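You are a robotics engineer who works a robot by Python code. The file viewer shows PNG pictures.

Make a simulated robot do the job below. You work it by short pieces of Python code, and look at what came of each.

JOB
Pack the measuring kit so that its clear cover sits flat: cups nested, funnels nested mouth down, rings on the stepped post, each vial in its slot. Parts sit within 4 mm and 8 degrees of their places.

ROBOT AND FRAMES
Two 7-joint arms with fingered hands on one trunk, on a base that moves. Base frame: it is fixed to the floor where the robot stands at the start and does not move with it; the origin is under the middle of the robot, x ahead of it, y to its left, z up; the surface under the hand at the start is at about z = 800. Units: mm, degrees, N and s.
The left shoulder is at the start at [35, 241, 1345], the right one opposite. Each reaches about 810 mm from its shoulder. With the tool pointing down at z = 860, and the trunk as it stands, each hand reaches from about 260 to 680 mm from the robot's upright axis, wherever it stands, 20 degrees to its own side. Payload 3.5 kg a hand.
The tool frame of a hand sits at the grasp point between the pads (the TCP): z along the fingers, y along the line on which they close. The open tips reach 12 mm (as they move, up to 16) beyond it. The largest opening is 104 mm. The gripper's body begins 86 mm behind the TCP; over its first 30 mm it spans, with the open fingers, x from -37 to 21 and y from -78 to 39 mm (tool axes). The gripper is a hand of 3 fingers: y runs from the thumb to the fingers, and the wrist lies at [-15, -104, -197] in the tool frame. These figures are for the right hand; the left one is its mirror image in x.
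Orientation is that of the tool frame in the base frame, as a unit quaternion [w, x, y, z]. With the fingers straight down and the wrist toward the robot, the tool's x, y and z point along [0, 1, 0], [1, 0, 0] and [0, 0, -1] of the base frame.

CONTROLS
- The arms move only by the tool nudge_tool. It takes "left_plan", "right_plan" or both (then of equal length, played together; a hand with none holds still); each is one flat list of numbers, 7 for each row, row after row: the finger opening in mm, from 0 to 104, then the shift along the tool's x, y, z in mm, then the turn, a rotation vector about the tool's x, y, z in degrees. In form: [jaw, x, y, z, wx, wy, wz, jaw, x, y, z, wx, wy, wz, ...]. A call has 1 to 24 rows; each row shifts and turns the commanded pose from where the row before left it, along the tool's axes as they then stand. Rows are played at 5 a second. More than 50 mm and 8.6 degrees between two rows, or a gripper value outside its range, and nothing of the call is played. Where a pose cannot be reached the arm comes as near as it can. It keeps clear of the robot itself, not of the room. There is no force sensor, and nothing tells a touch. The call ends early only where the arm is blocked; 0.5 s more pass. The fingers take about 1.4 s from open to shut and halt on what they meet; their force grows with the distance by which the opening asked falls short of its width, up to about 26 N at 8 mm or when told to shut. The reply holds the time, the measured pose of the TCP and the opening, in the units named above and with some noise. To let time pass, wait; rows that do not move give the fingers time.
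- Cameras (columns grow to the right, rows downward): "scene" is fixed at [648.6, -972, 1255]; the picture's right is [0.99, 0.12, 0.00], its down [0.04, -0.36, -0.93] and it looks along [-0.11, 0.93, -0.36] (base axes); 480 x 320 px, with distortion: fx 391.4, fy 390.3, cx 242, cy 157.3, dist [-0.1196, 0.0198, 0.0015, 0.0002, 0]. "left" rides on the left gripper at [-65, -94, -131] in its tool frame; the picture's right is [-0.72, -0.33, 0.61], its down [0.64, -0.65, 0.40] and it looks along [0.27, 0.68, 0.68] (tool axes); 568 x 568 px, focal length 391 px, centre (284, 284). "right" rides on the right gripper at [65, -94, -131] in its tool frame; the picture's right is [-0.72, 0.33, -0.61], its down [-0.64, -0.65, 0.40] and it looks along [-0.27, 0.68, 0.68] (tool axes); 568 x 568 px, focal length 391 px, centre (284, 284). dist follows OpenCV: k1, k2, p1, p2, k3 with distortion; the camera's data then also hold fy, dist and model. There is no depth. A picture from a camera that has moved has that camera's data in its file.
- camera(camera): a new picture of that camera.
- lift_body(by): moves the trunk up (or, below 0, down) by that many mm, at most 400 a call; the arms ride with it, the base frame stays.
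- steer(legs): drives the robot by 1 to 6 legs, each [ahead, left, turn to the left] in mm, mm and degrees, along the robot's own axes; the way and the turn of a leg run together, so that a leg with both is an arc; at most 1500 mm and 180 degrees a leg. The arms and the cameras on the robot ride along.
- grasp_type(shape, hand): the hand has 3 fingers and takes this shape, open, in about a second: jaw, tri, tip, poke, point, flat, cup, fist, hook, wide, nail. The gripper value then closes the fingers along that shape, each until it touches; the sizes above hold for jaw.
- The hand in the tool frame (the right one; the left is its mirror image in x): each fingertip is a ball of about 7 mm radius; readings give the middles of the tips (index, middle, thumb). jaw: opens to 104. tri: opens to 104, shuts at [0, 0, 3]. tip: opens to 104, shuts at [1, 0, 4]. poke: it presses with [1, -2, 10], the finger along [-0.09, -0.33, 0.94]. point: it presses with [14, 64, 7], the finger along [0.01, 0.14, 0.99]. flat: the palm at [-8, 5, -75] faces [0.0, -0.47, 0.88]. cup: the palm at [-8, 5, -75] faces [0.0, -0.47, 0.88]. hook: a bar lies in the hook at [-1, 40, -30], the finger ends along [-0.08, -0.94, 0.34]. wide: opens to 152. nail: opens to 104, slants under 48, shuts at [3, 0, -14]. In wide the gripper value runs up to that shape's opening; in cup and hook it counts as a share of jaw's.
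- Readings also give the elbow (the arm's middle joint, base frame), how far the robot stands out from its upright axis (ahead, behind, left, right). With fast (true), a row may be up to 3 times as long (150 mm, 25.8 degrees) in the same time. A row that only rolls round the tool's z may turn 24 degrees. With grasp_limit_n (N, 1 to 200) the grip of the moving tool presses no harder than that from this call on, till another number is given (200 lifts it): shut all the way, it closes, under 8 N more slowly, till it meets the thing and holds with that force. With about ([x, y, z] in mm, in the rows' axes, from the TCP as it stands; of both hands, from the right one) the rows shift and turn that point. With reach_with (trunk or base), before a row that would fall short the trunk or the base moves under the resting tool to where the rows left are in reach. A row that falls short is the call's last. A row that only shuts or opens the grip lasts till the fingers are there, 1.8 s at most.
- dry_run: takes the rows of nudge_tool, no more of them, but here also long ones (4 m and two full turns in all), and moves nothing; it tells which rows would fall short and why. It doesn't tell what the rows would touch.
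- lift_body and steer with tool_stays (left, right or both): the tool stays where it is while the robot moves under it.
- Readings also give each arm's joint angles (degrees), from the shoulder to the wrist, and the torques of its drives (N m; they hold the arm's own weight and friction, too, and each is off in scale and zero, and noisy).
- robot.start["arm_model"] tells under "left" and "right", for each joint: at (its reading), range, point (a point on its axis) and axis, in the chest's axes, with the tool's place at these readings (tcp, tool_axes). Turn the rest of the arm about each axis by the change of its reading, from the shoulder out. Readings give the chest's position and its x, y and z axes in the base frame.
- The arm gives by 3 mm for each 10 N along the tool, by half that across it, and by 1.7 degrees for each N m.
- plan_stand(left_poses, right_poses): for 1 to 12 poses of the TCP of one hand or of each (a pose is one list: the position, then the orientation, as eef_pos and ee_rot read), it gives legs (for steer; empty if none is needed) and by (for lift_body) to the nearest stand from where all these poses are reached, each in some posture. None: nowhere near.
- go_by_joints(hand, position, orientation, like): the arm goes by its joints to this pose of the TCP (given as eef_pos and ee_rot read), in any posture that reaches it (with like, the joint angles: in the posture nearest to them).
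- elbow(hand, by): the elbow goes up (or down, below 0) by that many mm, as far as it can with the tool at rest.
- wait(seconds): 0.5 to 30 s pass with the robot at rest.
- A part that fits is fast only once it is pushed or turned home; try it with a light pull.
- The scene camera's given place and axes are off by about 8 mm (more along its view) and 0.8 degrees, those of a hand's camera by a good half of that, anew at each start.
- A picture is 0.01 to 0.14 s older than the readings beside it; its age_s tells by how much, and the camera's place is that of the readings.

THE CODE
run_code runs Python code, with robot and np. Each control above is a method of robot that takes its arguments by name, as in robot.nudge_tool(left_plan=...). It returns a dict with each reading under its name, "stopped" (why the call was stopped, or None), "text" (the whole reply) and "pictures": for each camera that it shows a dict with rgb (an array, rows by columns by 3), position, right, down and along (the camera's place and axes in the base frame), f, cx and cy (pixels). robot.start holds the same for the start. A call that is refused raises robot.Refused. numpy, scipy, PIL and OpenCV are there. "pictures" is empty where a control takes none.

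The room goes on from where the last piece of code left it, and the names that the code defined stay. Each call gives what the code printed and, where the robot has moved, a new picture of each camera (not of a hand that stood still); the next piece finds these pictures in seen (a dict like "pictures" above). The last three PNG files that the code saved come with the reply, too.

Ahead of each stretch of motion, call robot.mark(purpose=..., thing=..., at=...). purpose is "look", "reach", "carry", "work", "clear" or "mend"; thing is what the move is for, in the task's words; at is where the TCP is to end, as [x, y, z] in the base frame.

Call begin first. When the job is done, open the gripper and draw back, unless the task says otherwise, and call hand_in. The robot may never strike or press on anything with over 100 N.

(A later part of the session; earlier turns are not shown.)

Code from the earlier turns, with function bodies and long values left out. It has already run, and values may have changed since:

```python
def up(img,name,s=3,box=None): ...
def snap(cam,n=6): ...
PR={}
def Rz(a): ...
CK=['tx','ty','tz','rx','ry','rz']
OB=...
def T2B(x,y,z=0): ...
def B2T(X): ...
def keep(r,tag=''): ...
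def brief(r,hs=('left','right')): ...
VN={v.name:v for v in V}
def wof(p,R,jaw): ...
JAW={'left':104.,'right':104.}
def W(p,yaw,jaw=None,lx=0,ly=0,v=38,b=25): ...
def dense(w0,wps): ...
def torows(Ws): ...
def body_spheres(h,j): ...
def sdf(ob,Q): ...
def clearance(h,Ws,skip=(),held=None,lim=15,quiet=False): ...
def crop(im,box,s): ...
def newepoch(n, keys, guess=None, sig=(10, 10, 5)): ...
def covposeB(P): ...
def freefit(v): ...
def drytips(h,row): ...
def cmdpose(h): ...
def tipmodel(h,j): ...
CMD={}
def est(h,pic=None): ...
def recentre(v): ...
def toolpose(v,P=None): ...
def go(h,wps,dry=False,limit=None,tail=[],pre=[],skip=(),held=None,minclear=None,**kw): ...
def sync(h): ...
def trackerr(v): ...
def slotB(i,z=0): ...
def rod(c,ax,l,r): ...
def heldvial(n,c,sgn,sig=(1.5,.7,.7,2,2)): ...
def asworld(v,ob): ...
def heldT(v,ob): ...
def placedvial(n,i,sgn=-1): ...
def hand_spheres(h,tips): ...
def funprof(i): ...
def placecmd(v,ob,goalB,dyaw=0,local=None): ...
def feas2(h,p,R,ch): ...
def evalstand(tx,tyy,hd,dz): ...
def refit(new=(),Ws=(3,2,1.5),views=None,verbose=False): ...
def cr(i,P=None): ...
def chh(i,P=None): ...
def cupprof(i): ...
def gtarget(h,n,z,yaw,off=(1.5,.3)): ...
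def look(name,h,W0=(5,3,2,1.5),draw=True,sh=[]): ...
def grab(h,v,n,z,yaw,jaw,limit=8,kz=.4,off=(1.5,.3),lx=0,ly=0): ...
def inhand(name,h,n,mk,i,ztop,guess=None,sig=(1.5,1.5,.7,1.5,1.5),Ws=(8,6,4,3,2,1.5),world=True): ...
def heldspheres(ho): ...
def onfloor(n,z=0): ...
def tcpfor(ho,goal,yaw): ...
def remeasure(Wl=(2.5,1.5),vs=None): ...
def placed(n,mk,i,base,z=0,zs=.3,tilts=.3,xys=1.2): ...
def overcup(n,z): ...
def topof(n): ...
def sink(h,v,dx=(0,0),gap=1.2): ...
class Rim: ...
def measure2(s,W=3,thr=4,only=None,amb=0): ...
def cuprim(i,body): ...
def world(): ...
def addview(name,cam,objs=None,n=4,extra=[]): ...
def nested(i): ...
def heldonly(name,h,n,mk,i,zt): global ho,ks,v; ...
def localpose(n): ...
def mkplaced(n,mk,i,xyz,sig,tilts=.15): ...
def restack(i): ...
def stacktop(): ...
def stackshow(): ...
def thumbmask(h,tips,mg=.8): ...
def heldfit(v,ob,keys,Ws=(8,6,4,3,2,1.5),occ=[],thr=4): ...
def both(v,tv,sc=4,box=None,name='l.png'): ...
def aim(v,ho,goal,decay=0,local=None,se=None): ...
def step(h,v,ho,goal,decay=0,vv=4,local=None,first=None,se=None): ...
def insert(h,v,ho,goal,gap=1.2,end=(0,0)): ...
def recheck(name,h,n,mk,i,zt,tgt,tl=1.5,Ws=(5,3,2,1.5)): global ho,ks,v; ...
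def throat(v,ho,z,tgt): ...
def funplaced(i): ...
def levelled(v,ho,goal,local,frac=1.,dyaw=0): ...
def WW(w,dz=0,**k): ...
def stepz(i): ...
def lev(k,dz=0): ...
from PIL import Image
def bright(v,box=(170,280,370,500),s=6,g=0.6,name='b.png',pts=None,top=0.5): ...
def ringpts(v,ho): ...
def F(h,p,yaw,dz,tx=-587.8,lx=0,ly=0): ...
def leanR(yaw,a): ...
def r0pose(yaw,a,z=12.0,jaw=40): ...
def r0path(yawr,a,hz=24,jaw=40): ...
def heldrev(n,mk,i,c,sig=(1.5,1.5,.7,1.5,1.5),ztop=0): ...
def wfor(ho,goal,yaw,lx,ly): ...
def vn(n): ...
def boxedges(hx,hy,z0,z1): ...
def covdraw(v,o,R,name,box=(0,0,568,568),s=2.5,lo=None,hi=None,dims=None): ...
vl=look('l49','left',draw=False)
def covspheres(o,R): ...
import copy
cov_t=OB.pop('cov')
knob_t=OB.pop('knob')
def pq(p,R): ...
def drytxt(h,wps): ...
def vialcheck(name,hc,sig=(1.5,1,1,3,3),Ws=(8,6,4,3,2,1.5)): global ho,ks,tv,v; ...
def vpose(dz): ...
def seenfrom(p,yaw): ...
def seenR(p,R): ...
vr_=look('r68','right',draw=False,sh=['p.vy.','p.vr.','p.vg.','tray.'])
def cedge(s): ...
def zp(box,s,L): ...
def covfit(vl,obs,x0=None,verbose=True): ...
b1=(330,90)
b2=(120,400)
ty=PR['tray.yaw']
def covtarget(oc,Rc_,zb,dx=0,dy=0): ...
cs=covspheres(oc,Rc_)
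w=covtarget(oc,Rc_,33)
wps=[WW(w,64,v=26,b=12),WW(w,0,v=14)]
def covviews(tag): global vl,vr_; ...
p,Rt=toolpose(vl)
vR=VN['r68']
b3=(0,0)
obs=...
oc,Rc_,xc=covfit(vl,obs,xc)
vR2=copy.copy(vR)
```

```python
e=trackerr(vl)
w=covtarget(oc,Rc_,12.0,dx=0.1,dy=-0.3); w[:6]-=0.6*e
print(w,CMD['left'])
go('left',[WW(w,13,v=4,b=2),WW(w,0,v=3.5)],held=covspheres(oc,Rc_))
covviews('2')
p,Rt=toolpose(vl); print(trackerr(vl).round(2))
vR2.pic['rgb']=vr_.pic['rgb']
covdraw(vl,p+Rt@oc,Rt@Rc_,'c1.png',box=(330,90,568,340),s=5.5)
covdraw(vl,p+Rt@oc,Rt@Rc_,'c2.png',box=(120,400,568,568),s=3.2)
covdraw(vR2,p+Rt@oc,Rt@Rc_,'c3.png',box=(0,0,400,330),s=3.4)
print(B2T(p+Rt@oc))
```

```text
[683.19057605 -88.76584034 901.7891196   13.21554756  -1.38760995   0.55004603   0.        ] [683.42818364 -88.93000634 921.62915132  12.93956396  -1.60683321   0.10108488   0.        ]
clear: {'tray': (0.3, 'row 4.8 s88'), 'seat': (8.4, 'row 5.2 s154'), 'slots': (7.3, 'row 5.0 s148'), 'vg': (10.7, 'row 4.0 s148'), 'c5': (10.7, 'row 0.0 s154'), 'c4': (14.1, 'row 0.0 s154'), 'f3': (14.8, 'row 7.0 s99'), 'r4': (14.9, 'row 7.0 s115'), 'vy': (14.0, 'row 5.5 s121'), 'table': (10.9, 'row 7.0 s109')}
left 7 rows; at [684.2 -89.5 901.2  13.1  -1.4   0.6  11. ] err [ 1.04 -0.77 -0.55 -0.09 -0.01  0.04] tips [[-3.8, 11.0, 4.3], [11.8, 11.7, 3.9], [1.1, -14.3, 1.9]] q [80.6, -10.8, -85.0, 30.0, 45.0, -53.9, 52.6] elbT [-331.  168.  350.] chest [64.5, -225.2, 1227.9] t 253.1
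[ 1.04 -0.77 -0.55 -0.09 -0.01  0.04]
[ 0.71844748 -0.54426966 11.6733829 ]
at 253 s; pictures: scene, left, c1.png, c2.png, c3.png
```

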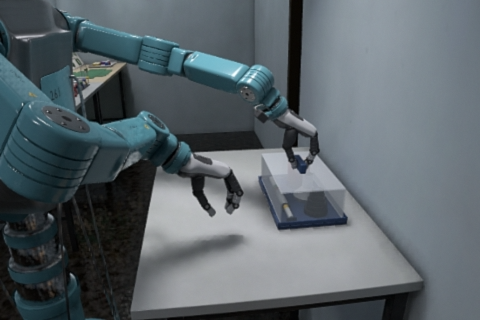

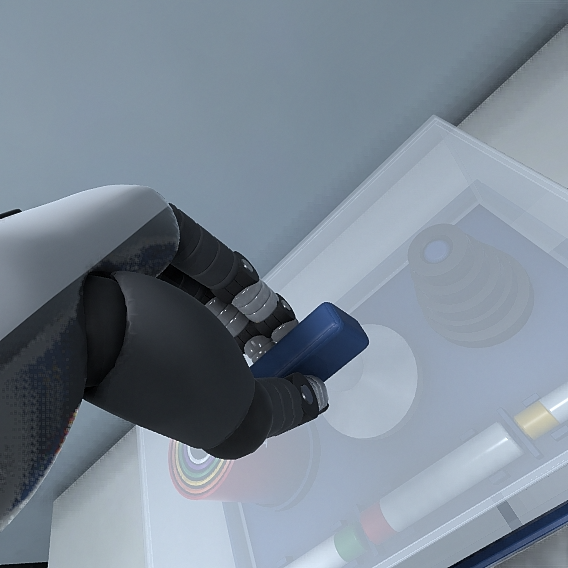

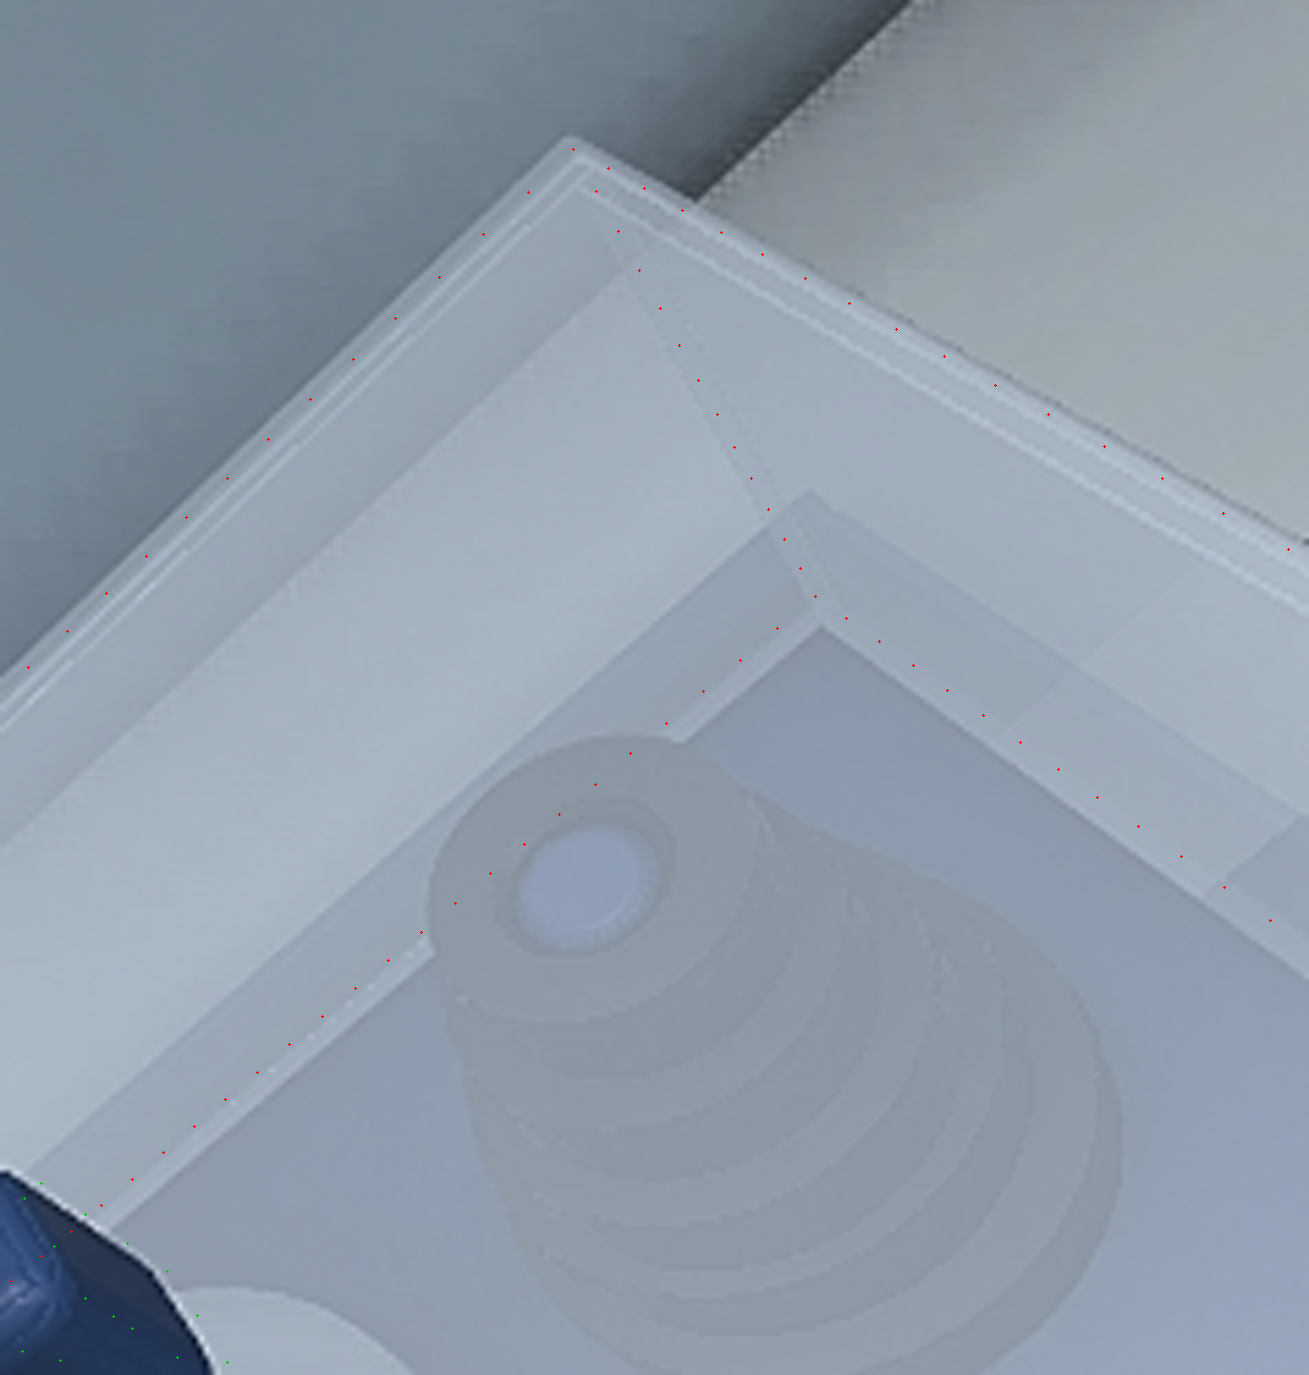

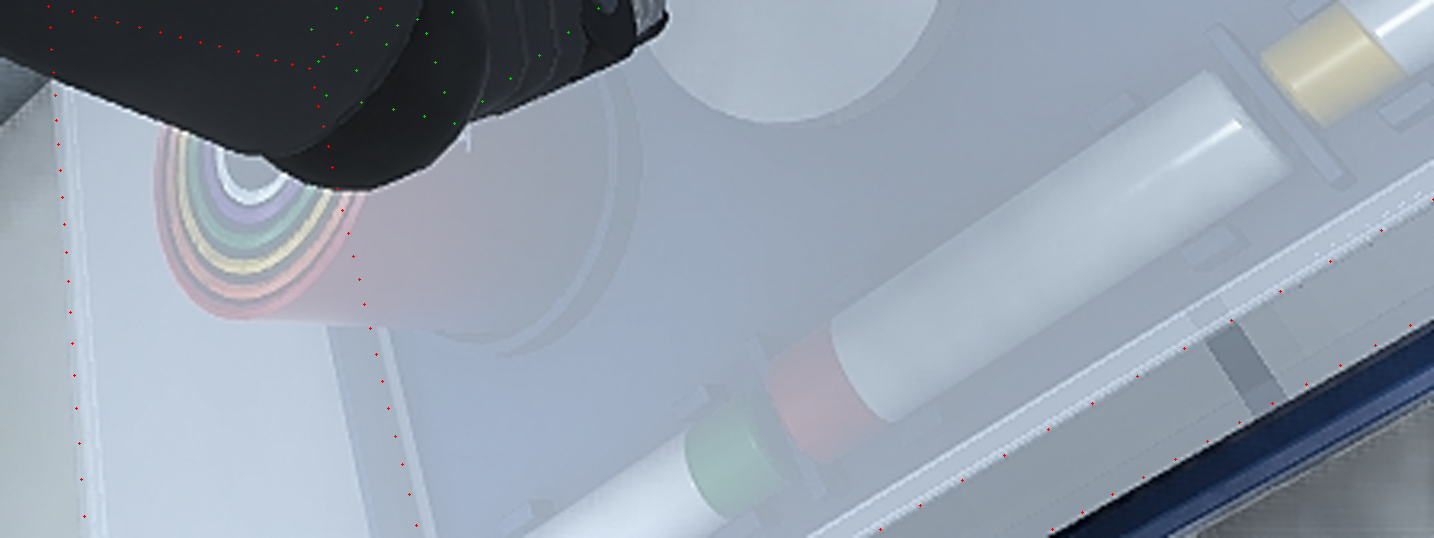

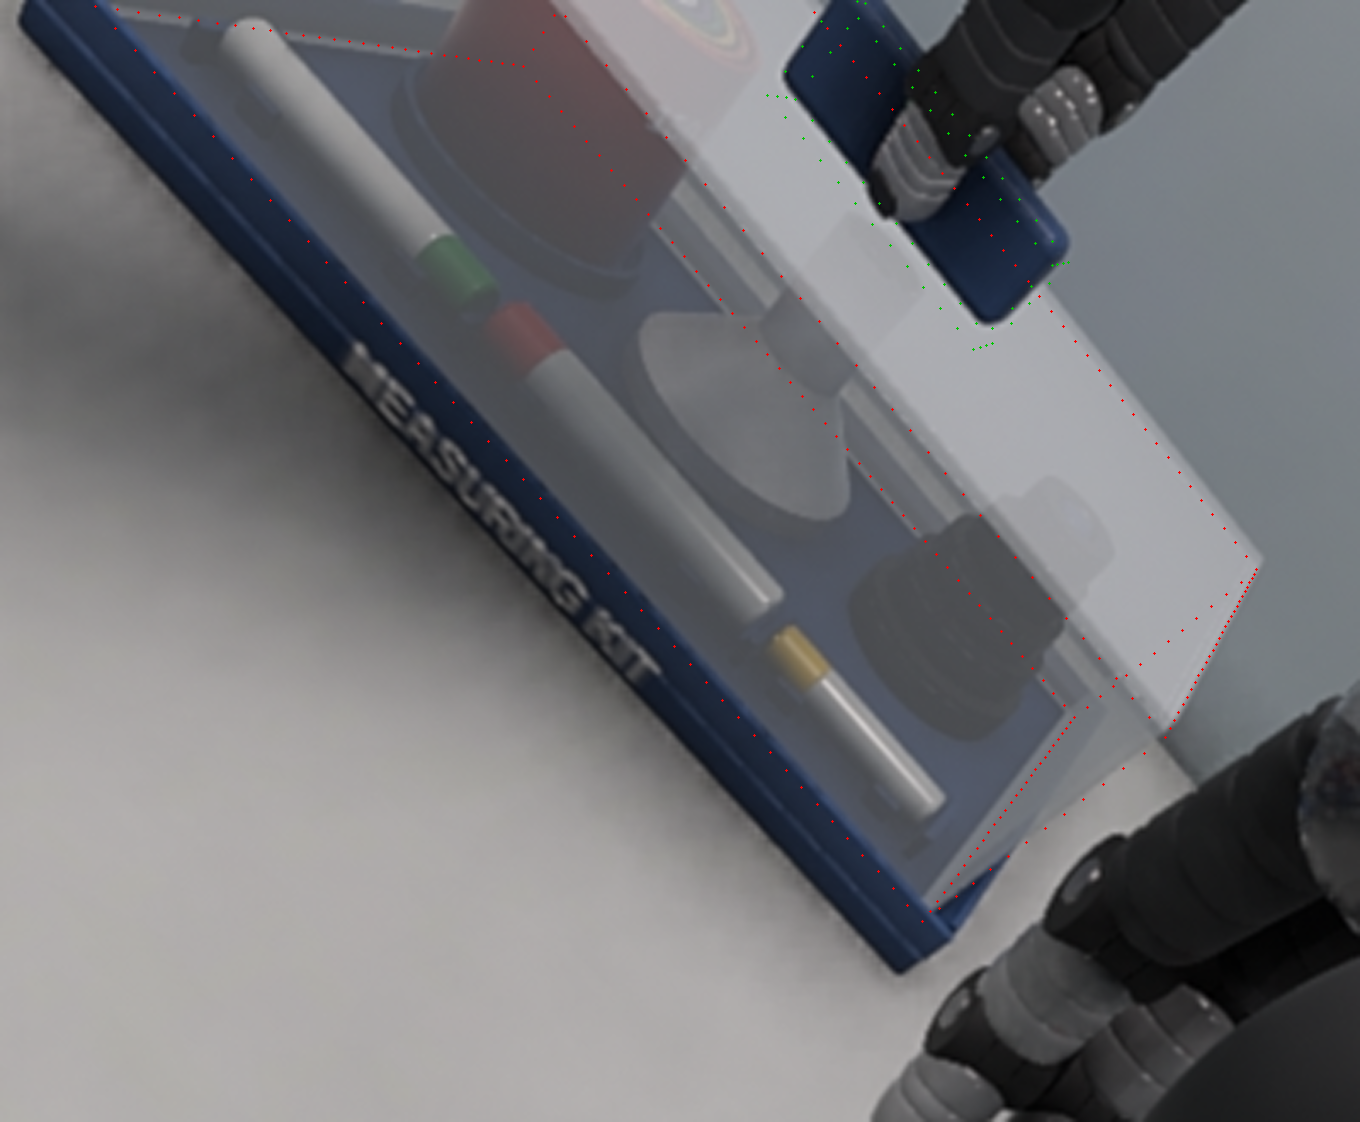

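```python
c=CMD['left']
go('left',[WW(c,-3.2,v=2.5)])
robot.mark(purpose="clear",thing="cover",at=[float(a) for a in T2B(-150,150,170)])
go('left',[],tail=[42])
covviews('3')
vR2.pic['rgb']=vr_.pic['rgb']
o_,R_=T2B(0,0,10),Rz(ty)
covdraw(vl,o_,R_,'c1.png',box=(330,90,568,340),s=5.5)
covdraw(vl,o_,R_,'c2.png',box=(120,400,568,568),s=3.2)
covdraw(vR2,o_,R_,'c3.png',box=(0,0,400,330),s=3.4)
```

```text
clear: {'f3': (13.5, 'row 3.0 s23')}
left 3 rows; at [683.9 -89.6 899.3  13.1  -1.4   0.6  11. ] err [ 0.71 -0.84  0.66 -0.09  0.02  0.06] tips [[-3.8, 11.0, 4.3], [11.9, 10.6, 4.3], [1.1, -14.3, 1.9]] q [80.4, -11.3, -84.9, 28.8, 44.9, -53.3, 52.2] elbT [-333.  166.  346.] chest [64.3, -225.2, 1227.9] t 253.9
left 1 rows; at [683.7 -89.4 899.2  13.1  -1.4   0.6  46.2] err [ 0.51 -0.59  0.64 -0.08 -0.01  0.05] tips [[-5.7, 28.0, 4.5], [11.3, 28.0, 4.7], [0.3, -33.6, 3.3]] q [80.3, -11.5, -84.9, 28.3, 45.0, -53.1, 51.9] elbT [-334.  168.  347.] chest [64.1, -225.3, 1227.9] t 255.6
at 256 s; pictures: scene, left, c1.png, c2.png, c3.png
```

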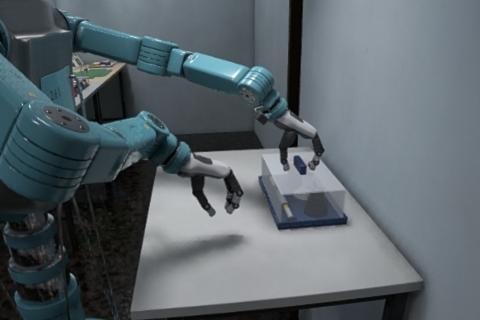

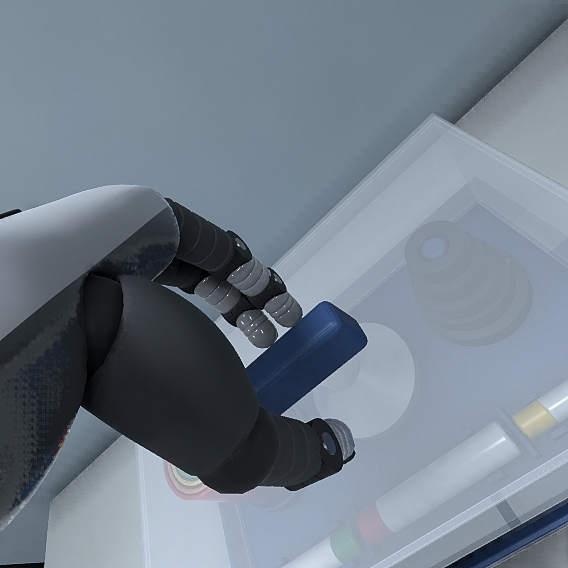

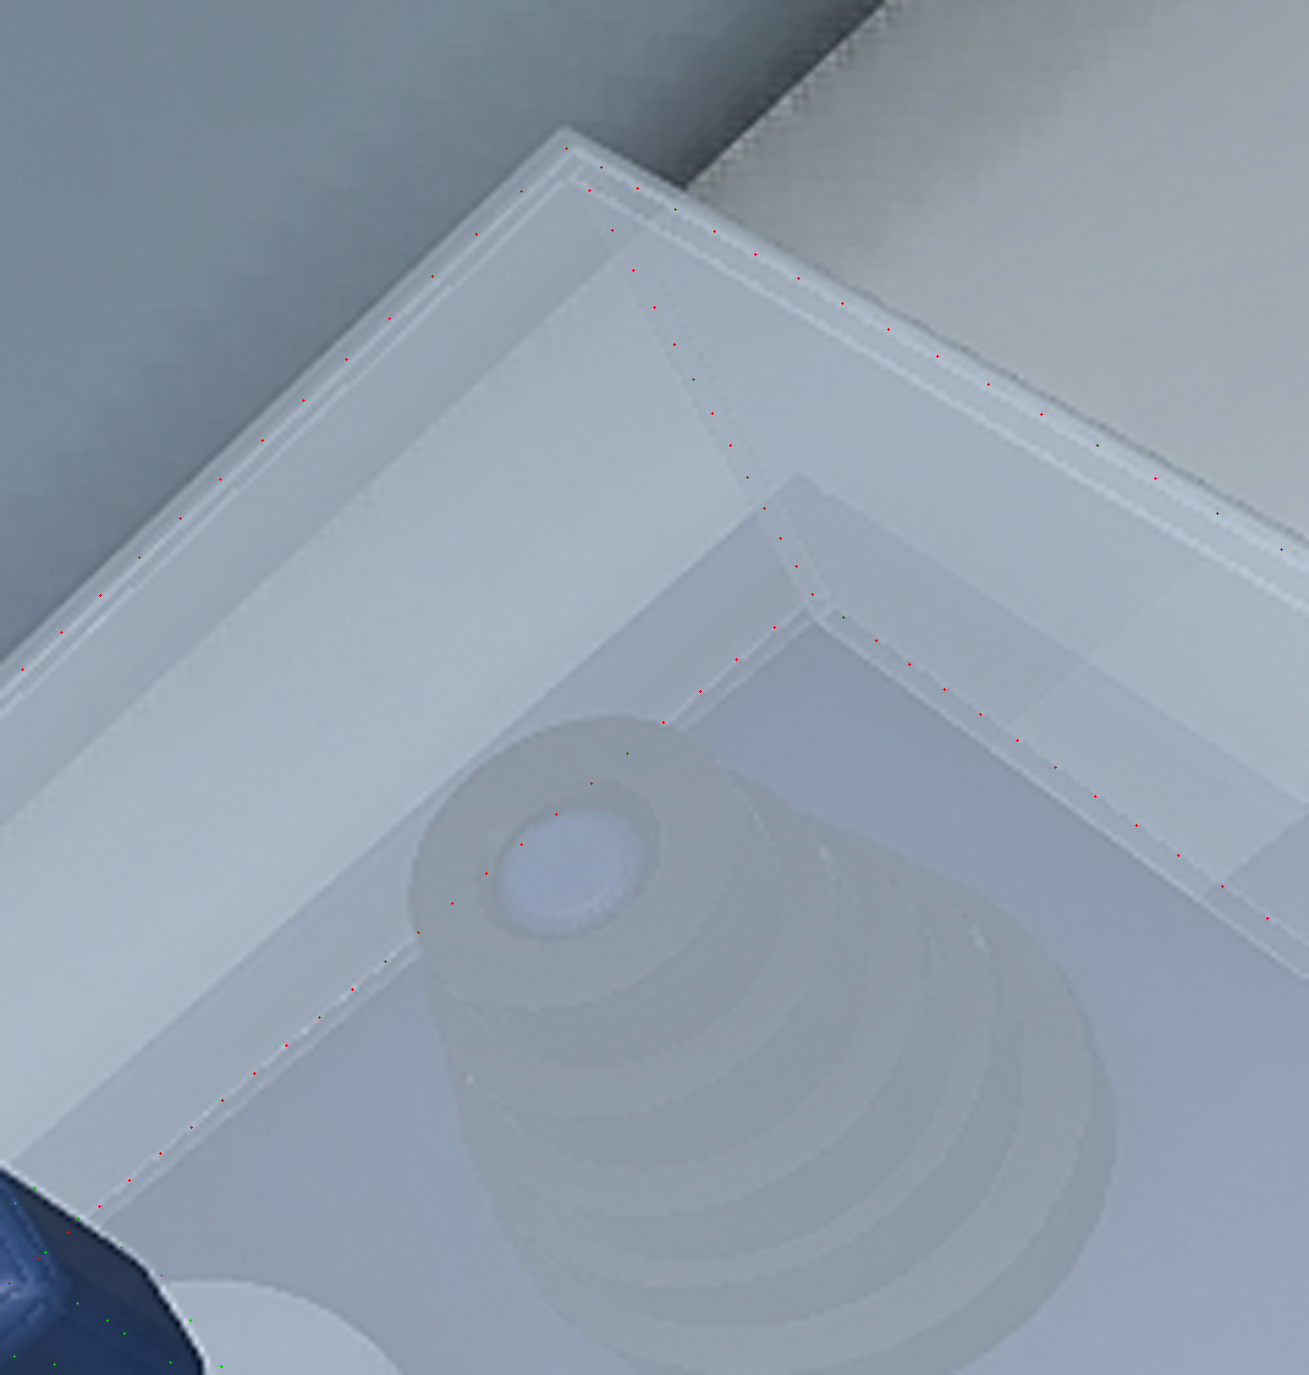

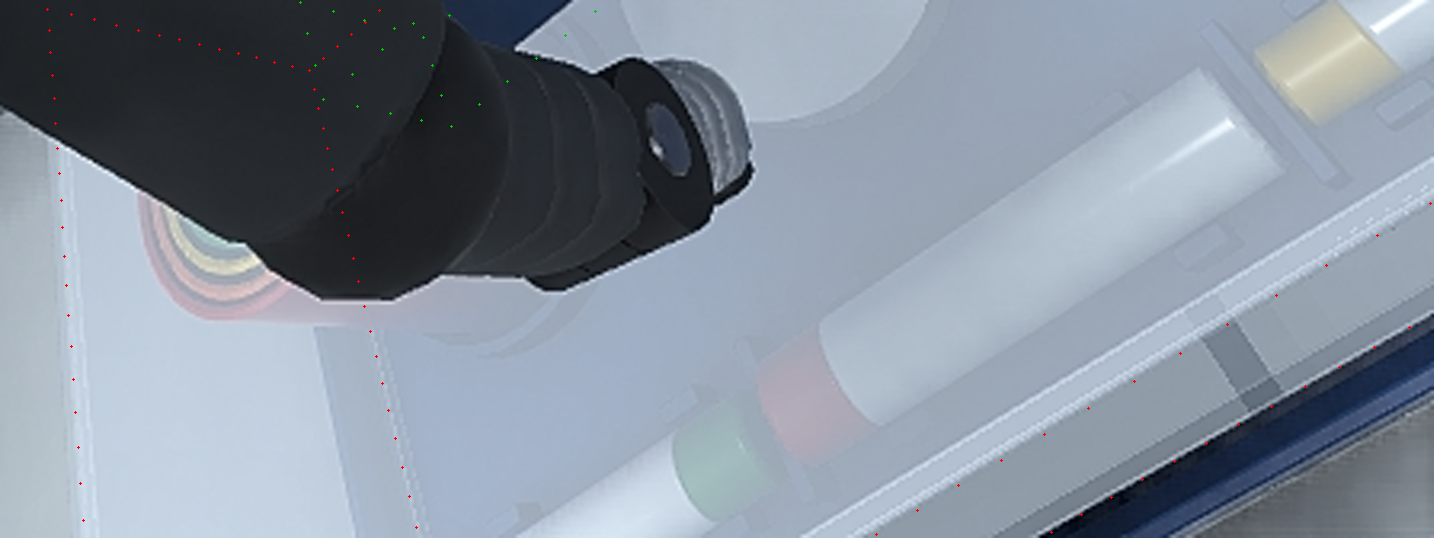

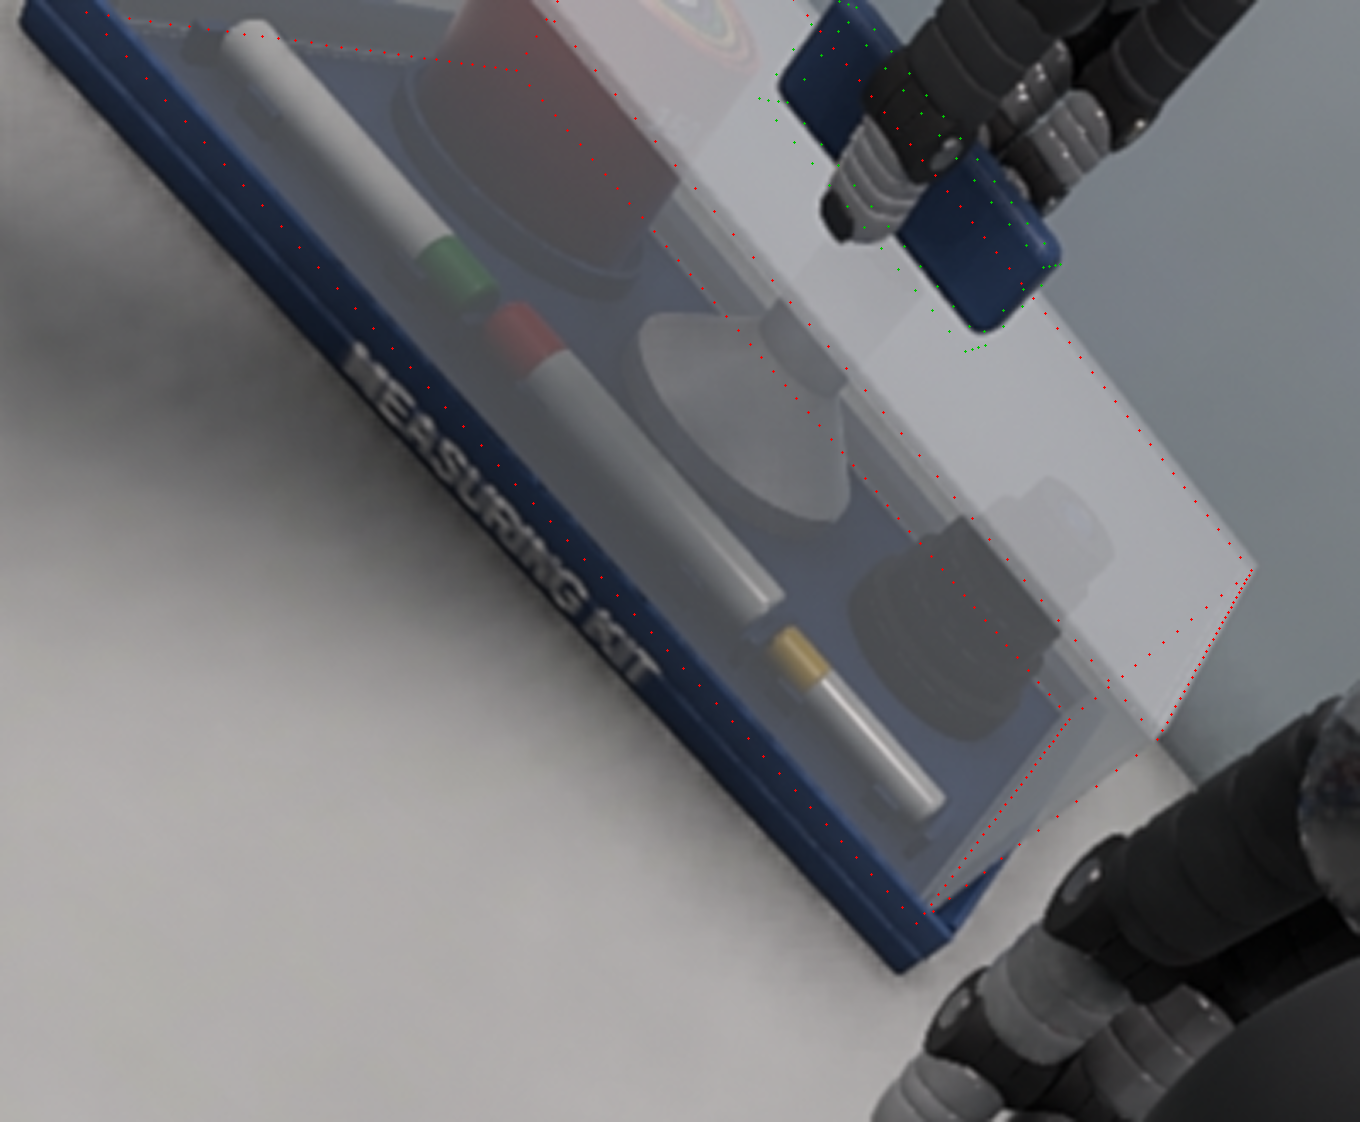

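```python
for nme,x in (('cov',cov_t),('knob',knob_t)):
    q=copy.copy(x); q.w=0; q.pose=(lambda P,o=o_,R=R_:(o,R)); OB[nme]=q
c=CMD['left']; end=T2B(-170,150,165)
wps=[W(c[:3]+[0,0,42],14,42,v=18,b=14),W(end,8,42,v=36)]
Ws=go('left',wps,dry=True)
rows=torows(Ws)
for i,r_ in enumerate(rows): r_[0]=42.0 if i<4 else 80.0
rr=[[80.0,0,0,0,0,0,0] for _ in rows]
print(len(rows),np.round(rows,1))
cl=clearance('left',np.c_[Ws[:,:6],[42]+[r_[0] for r_ in rows]])
if min(x[0] for x in cl.values())>2:
    robot.mark(purpose="clear",thing="cover",at=[float(a) for a in end])
    r=keep(robot.nudge_tool(left_plan=sum(rows,[]),right_plan=sum(rr,[])),'both'); brief(r)
    JAW['left']=JAW['right']=80.0; CMD['left']=Ws[-1].copy(); CMD['left'][6]=80; CMD['right'][6]=80
```

```text
clear: {'f3': (13.6, 'row 0.0 s23'), 'cov': (4.1, 'row 0.0 s79'), 'knob': (12.6, 'row 0.0 s79')}
DRY 10 every row is in reach
10 [[ 42.    0.1   0.2  -6.8   0.2  -0.1  -0.1]
 [ 42.    0.1   0.3 -17.    0.6  -0.2  -0.3]
 [ 42.    5.5  -5.9 -18.4   0.6  -0.2  -0.1]
 [ 42.   23.  -25.7  -4.6   0.   -0.    0.9]
 [ 80.   22.9 -26.5  -3.8   0.    0.    0.9]
 [ 80.   22.5 -26.8  -3.8   0.    0.    0.9]
 [ 80.   22.1 -27.2  -3.8   0.    0.    0.9]
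 [ 80.   21.7 -27.5  -3.8   0.    0.    0.9]
 [ 80.   20.5 -26.9  -3.7   0.    0.    0.9]
 [ 80.    8.  -10.8  -1.5   0.    0.    0.4]]
clear: {'f3': (13.6, 'row 0.0 s23'), 'cov': (4.1, 'row 0.0 s79'), 'knob': (12.6, 'row 0.0 s79')}
left [481.4  17.7 966.8] T [-169.2  148.1  166. ] yaw 8.0 tilt [-0.1 -0.1] w 81.6 q [82.4, 41.9, -85.4, 116.5, 43.5, -77.2, 72.1] elb [-376.  434.  367.]
right [ 515.  -266.2  867.7] T [-205.4 -135.5   66.9] yaw 22.0 tilt [ 2.4 -9.8] w 80.9 q [67.1, 46.5, -95.1, 121.7, 10.6, -70.1, 84.3] elb [-415. -423.  311.]
base [26.8, -237.2, 14.0] chest [65.6, -224.1, 1227.1] pitch 6.4 t 258.1
at 258 s; pictures: scene, right, left
```

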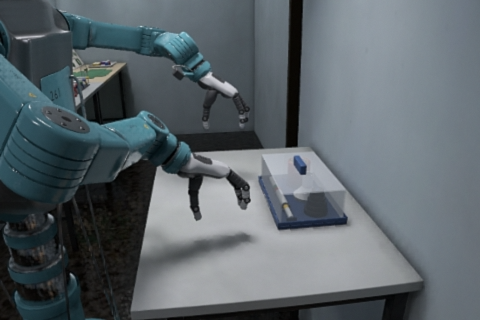

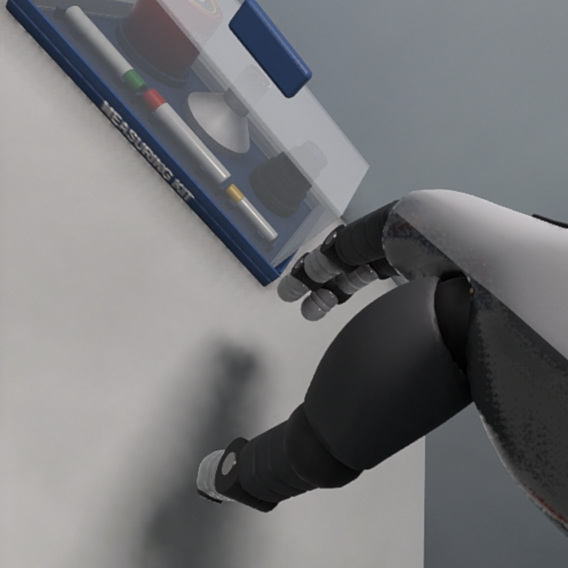

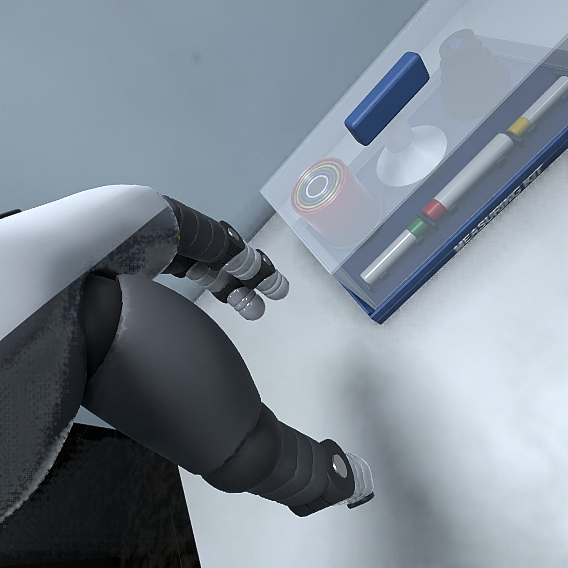

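```python
covviews('4')
covdraw(vl,o_,R_,'c1.png',box=(240,0,568,340),s=4)
vl2=copy.copy(vl); vl2.objs=world(); vl2.M={}
im=vl2.draw(None,4,(240,0,568,340)); Image.fromarray(im).save('c2.png')
up(snap('scene',8)['rgb'],'s.png',4,(120,110,440,320))
for n,tg in [(f'c{i}','seat') for i in range(6)]+[(f'f{i}','cone') for i in range(4)]+[(f'r{i}','post') for i in range(5)]:
    o,R=OB[n].pose(PR); t=B2T(o); print(n,'off %.1f'%np.hypot(t[0]-PR[tg+'.x'],t[1]-PR[tg+'.y']),'z %.1f'%t[2],'tilt %.1f'%np.degrees(np.arccos(min(1,abs(R[2,2])))))
for n,i in (('vg',0),('vr',1),('vy',2)):
    o,R=OB[n].pose(PR); print(n,(B2T(o)-B2T(slotB(i)))[:2].round(1),round(PR[f'p.{n}.yaw'],1))
```

```text
c0 off 1.7 z 29.9 tilt 0.1
c1 off 1.3 z 25.9 tilt 0.2
c2 off 1.7 z 21.9 tilt 0.1
c3 off 1.4 z 17.9 tilt 0.1
c4 off 1.2 z 14.0 tilt 0.3
c5 off 0.9 z 9.9 tilt 0.1
f0 off 1.1 z 9.9 tilt 0.1
f1 off 1.1 z 9.8 tilt 0.2
f2 off 0.7 z 9.8 tilt 0.0
f3 off 0.9 z 9.7 tilt 0.2
r0 off 0.4 z 57.8 tilt 0.3
r1 off 0.5 z 45.7 tilt 0.4
r2 off 1.1 z 33.8 tilt 0.6
r3 off 1.0 z 21.0 tilt 0.7
r4 off 1.0 z 9.5 tilt 0.6
vg [-0.7  0.6] -90.1
vr [-0.3  0.3] 90.1
vy [1.8 0.5] 91.5
at 258 s; pictures: c1.png, c2.png, s.png
```

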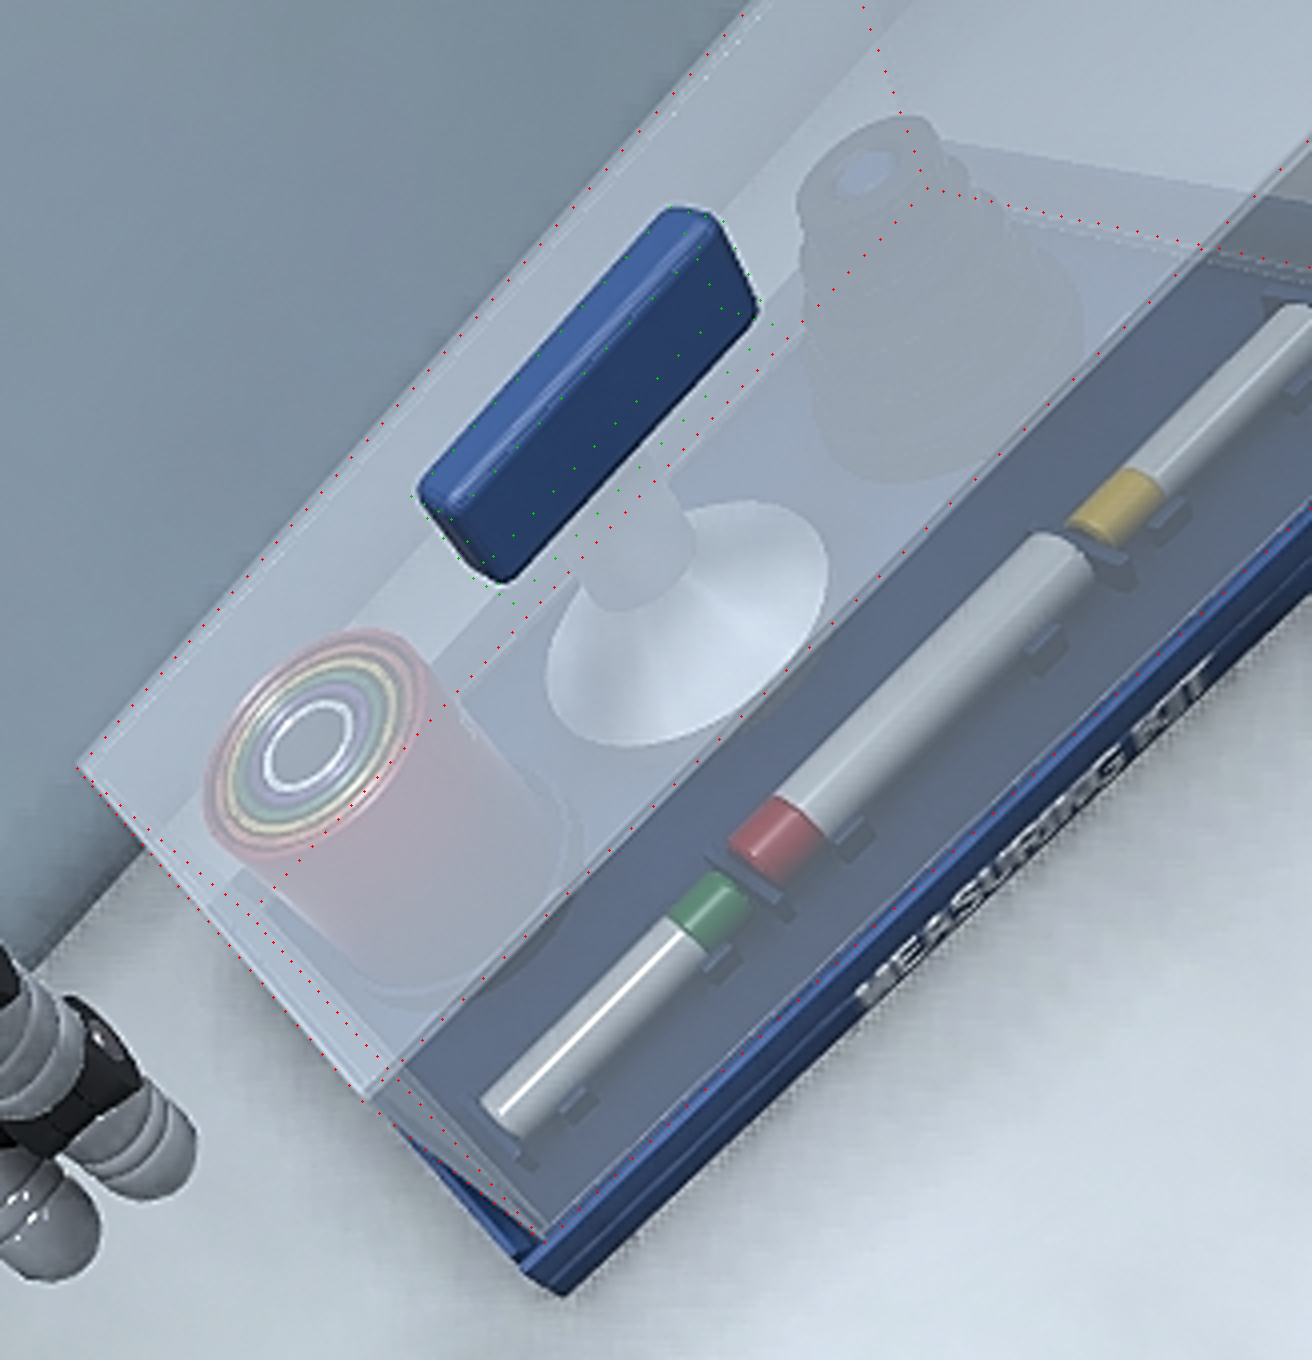

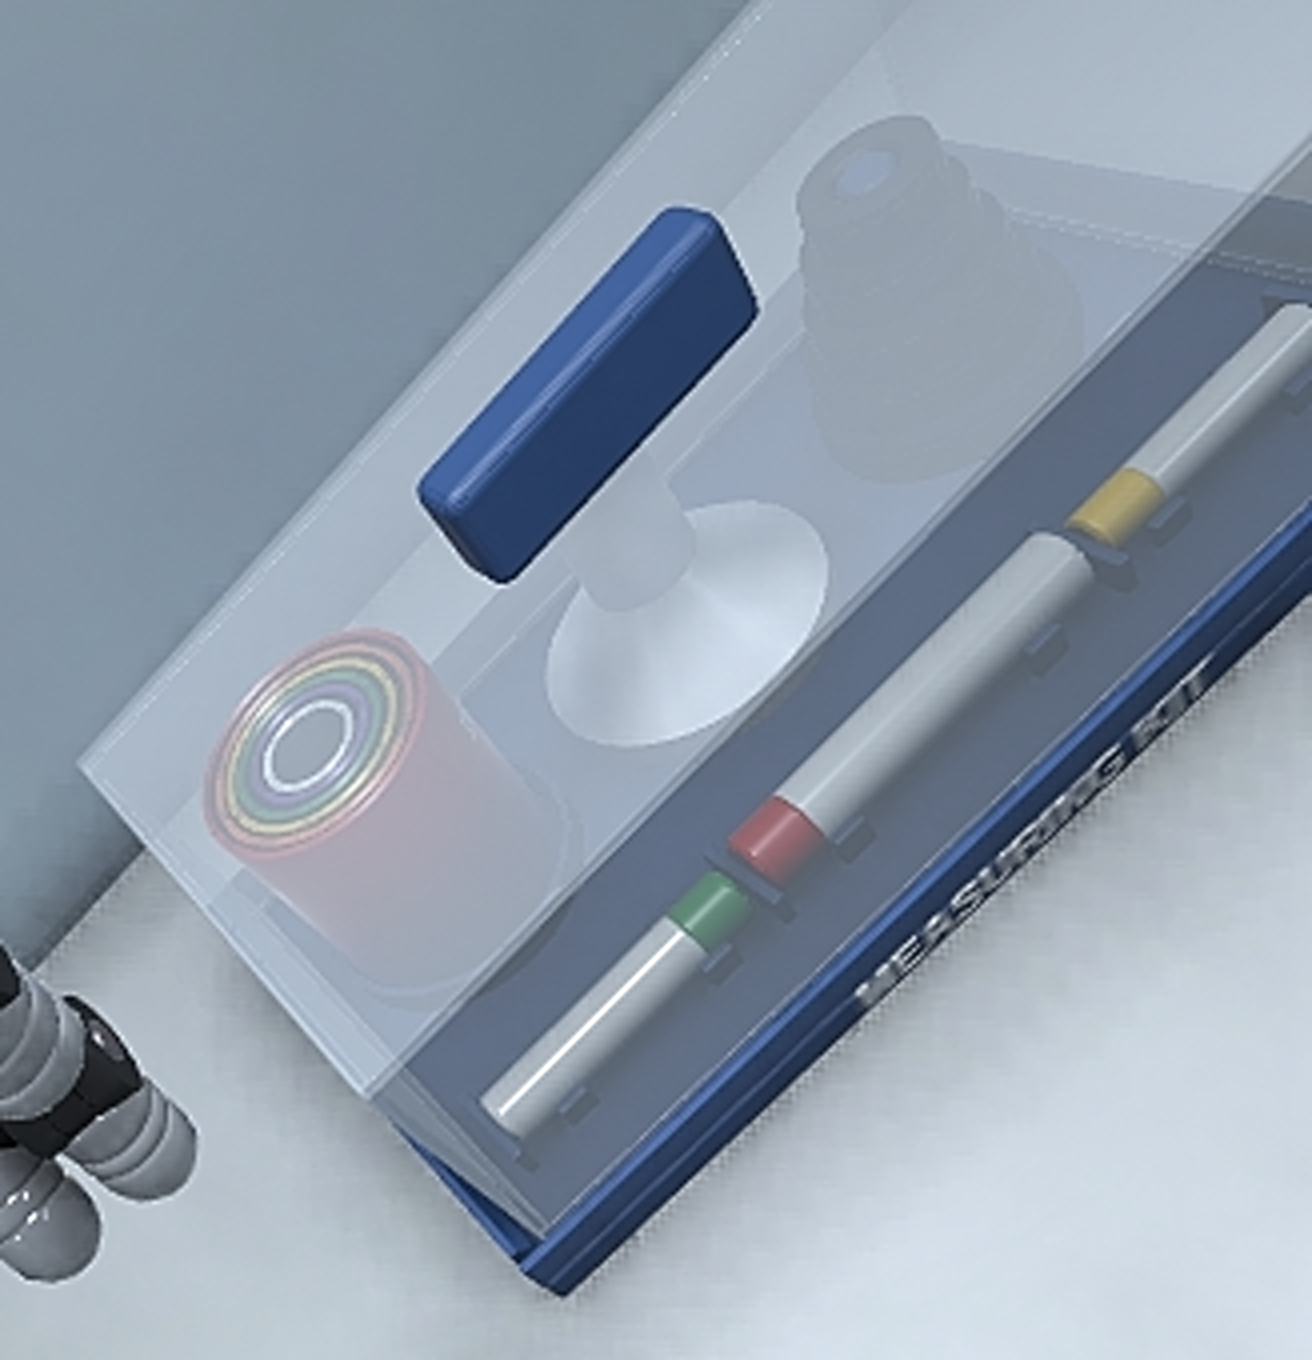

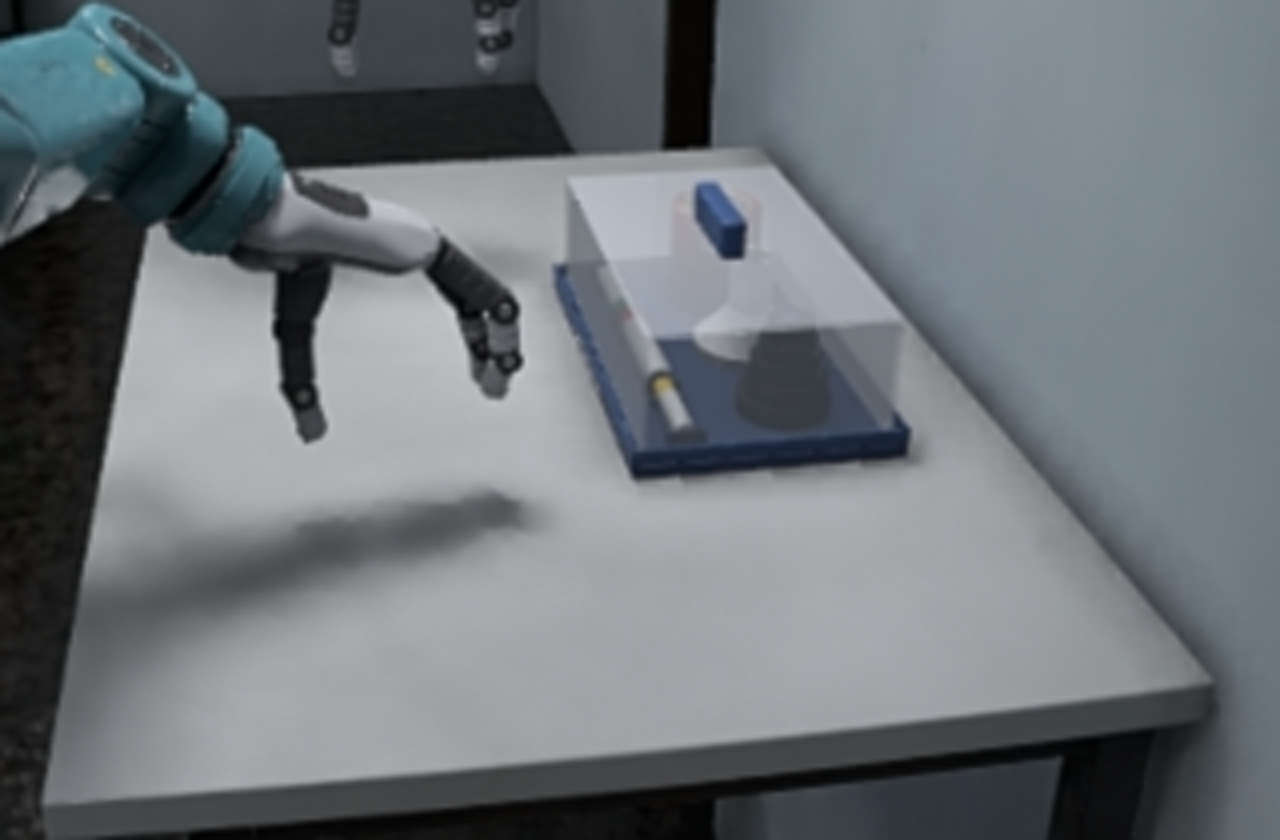

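Request:
hand_in()

```text
Handed in.
```

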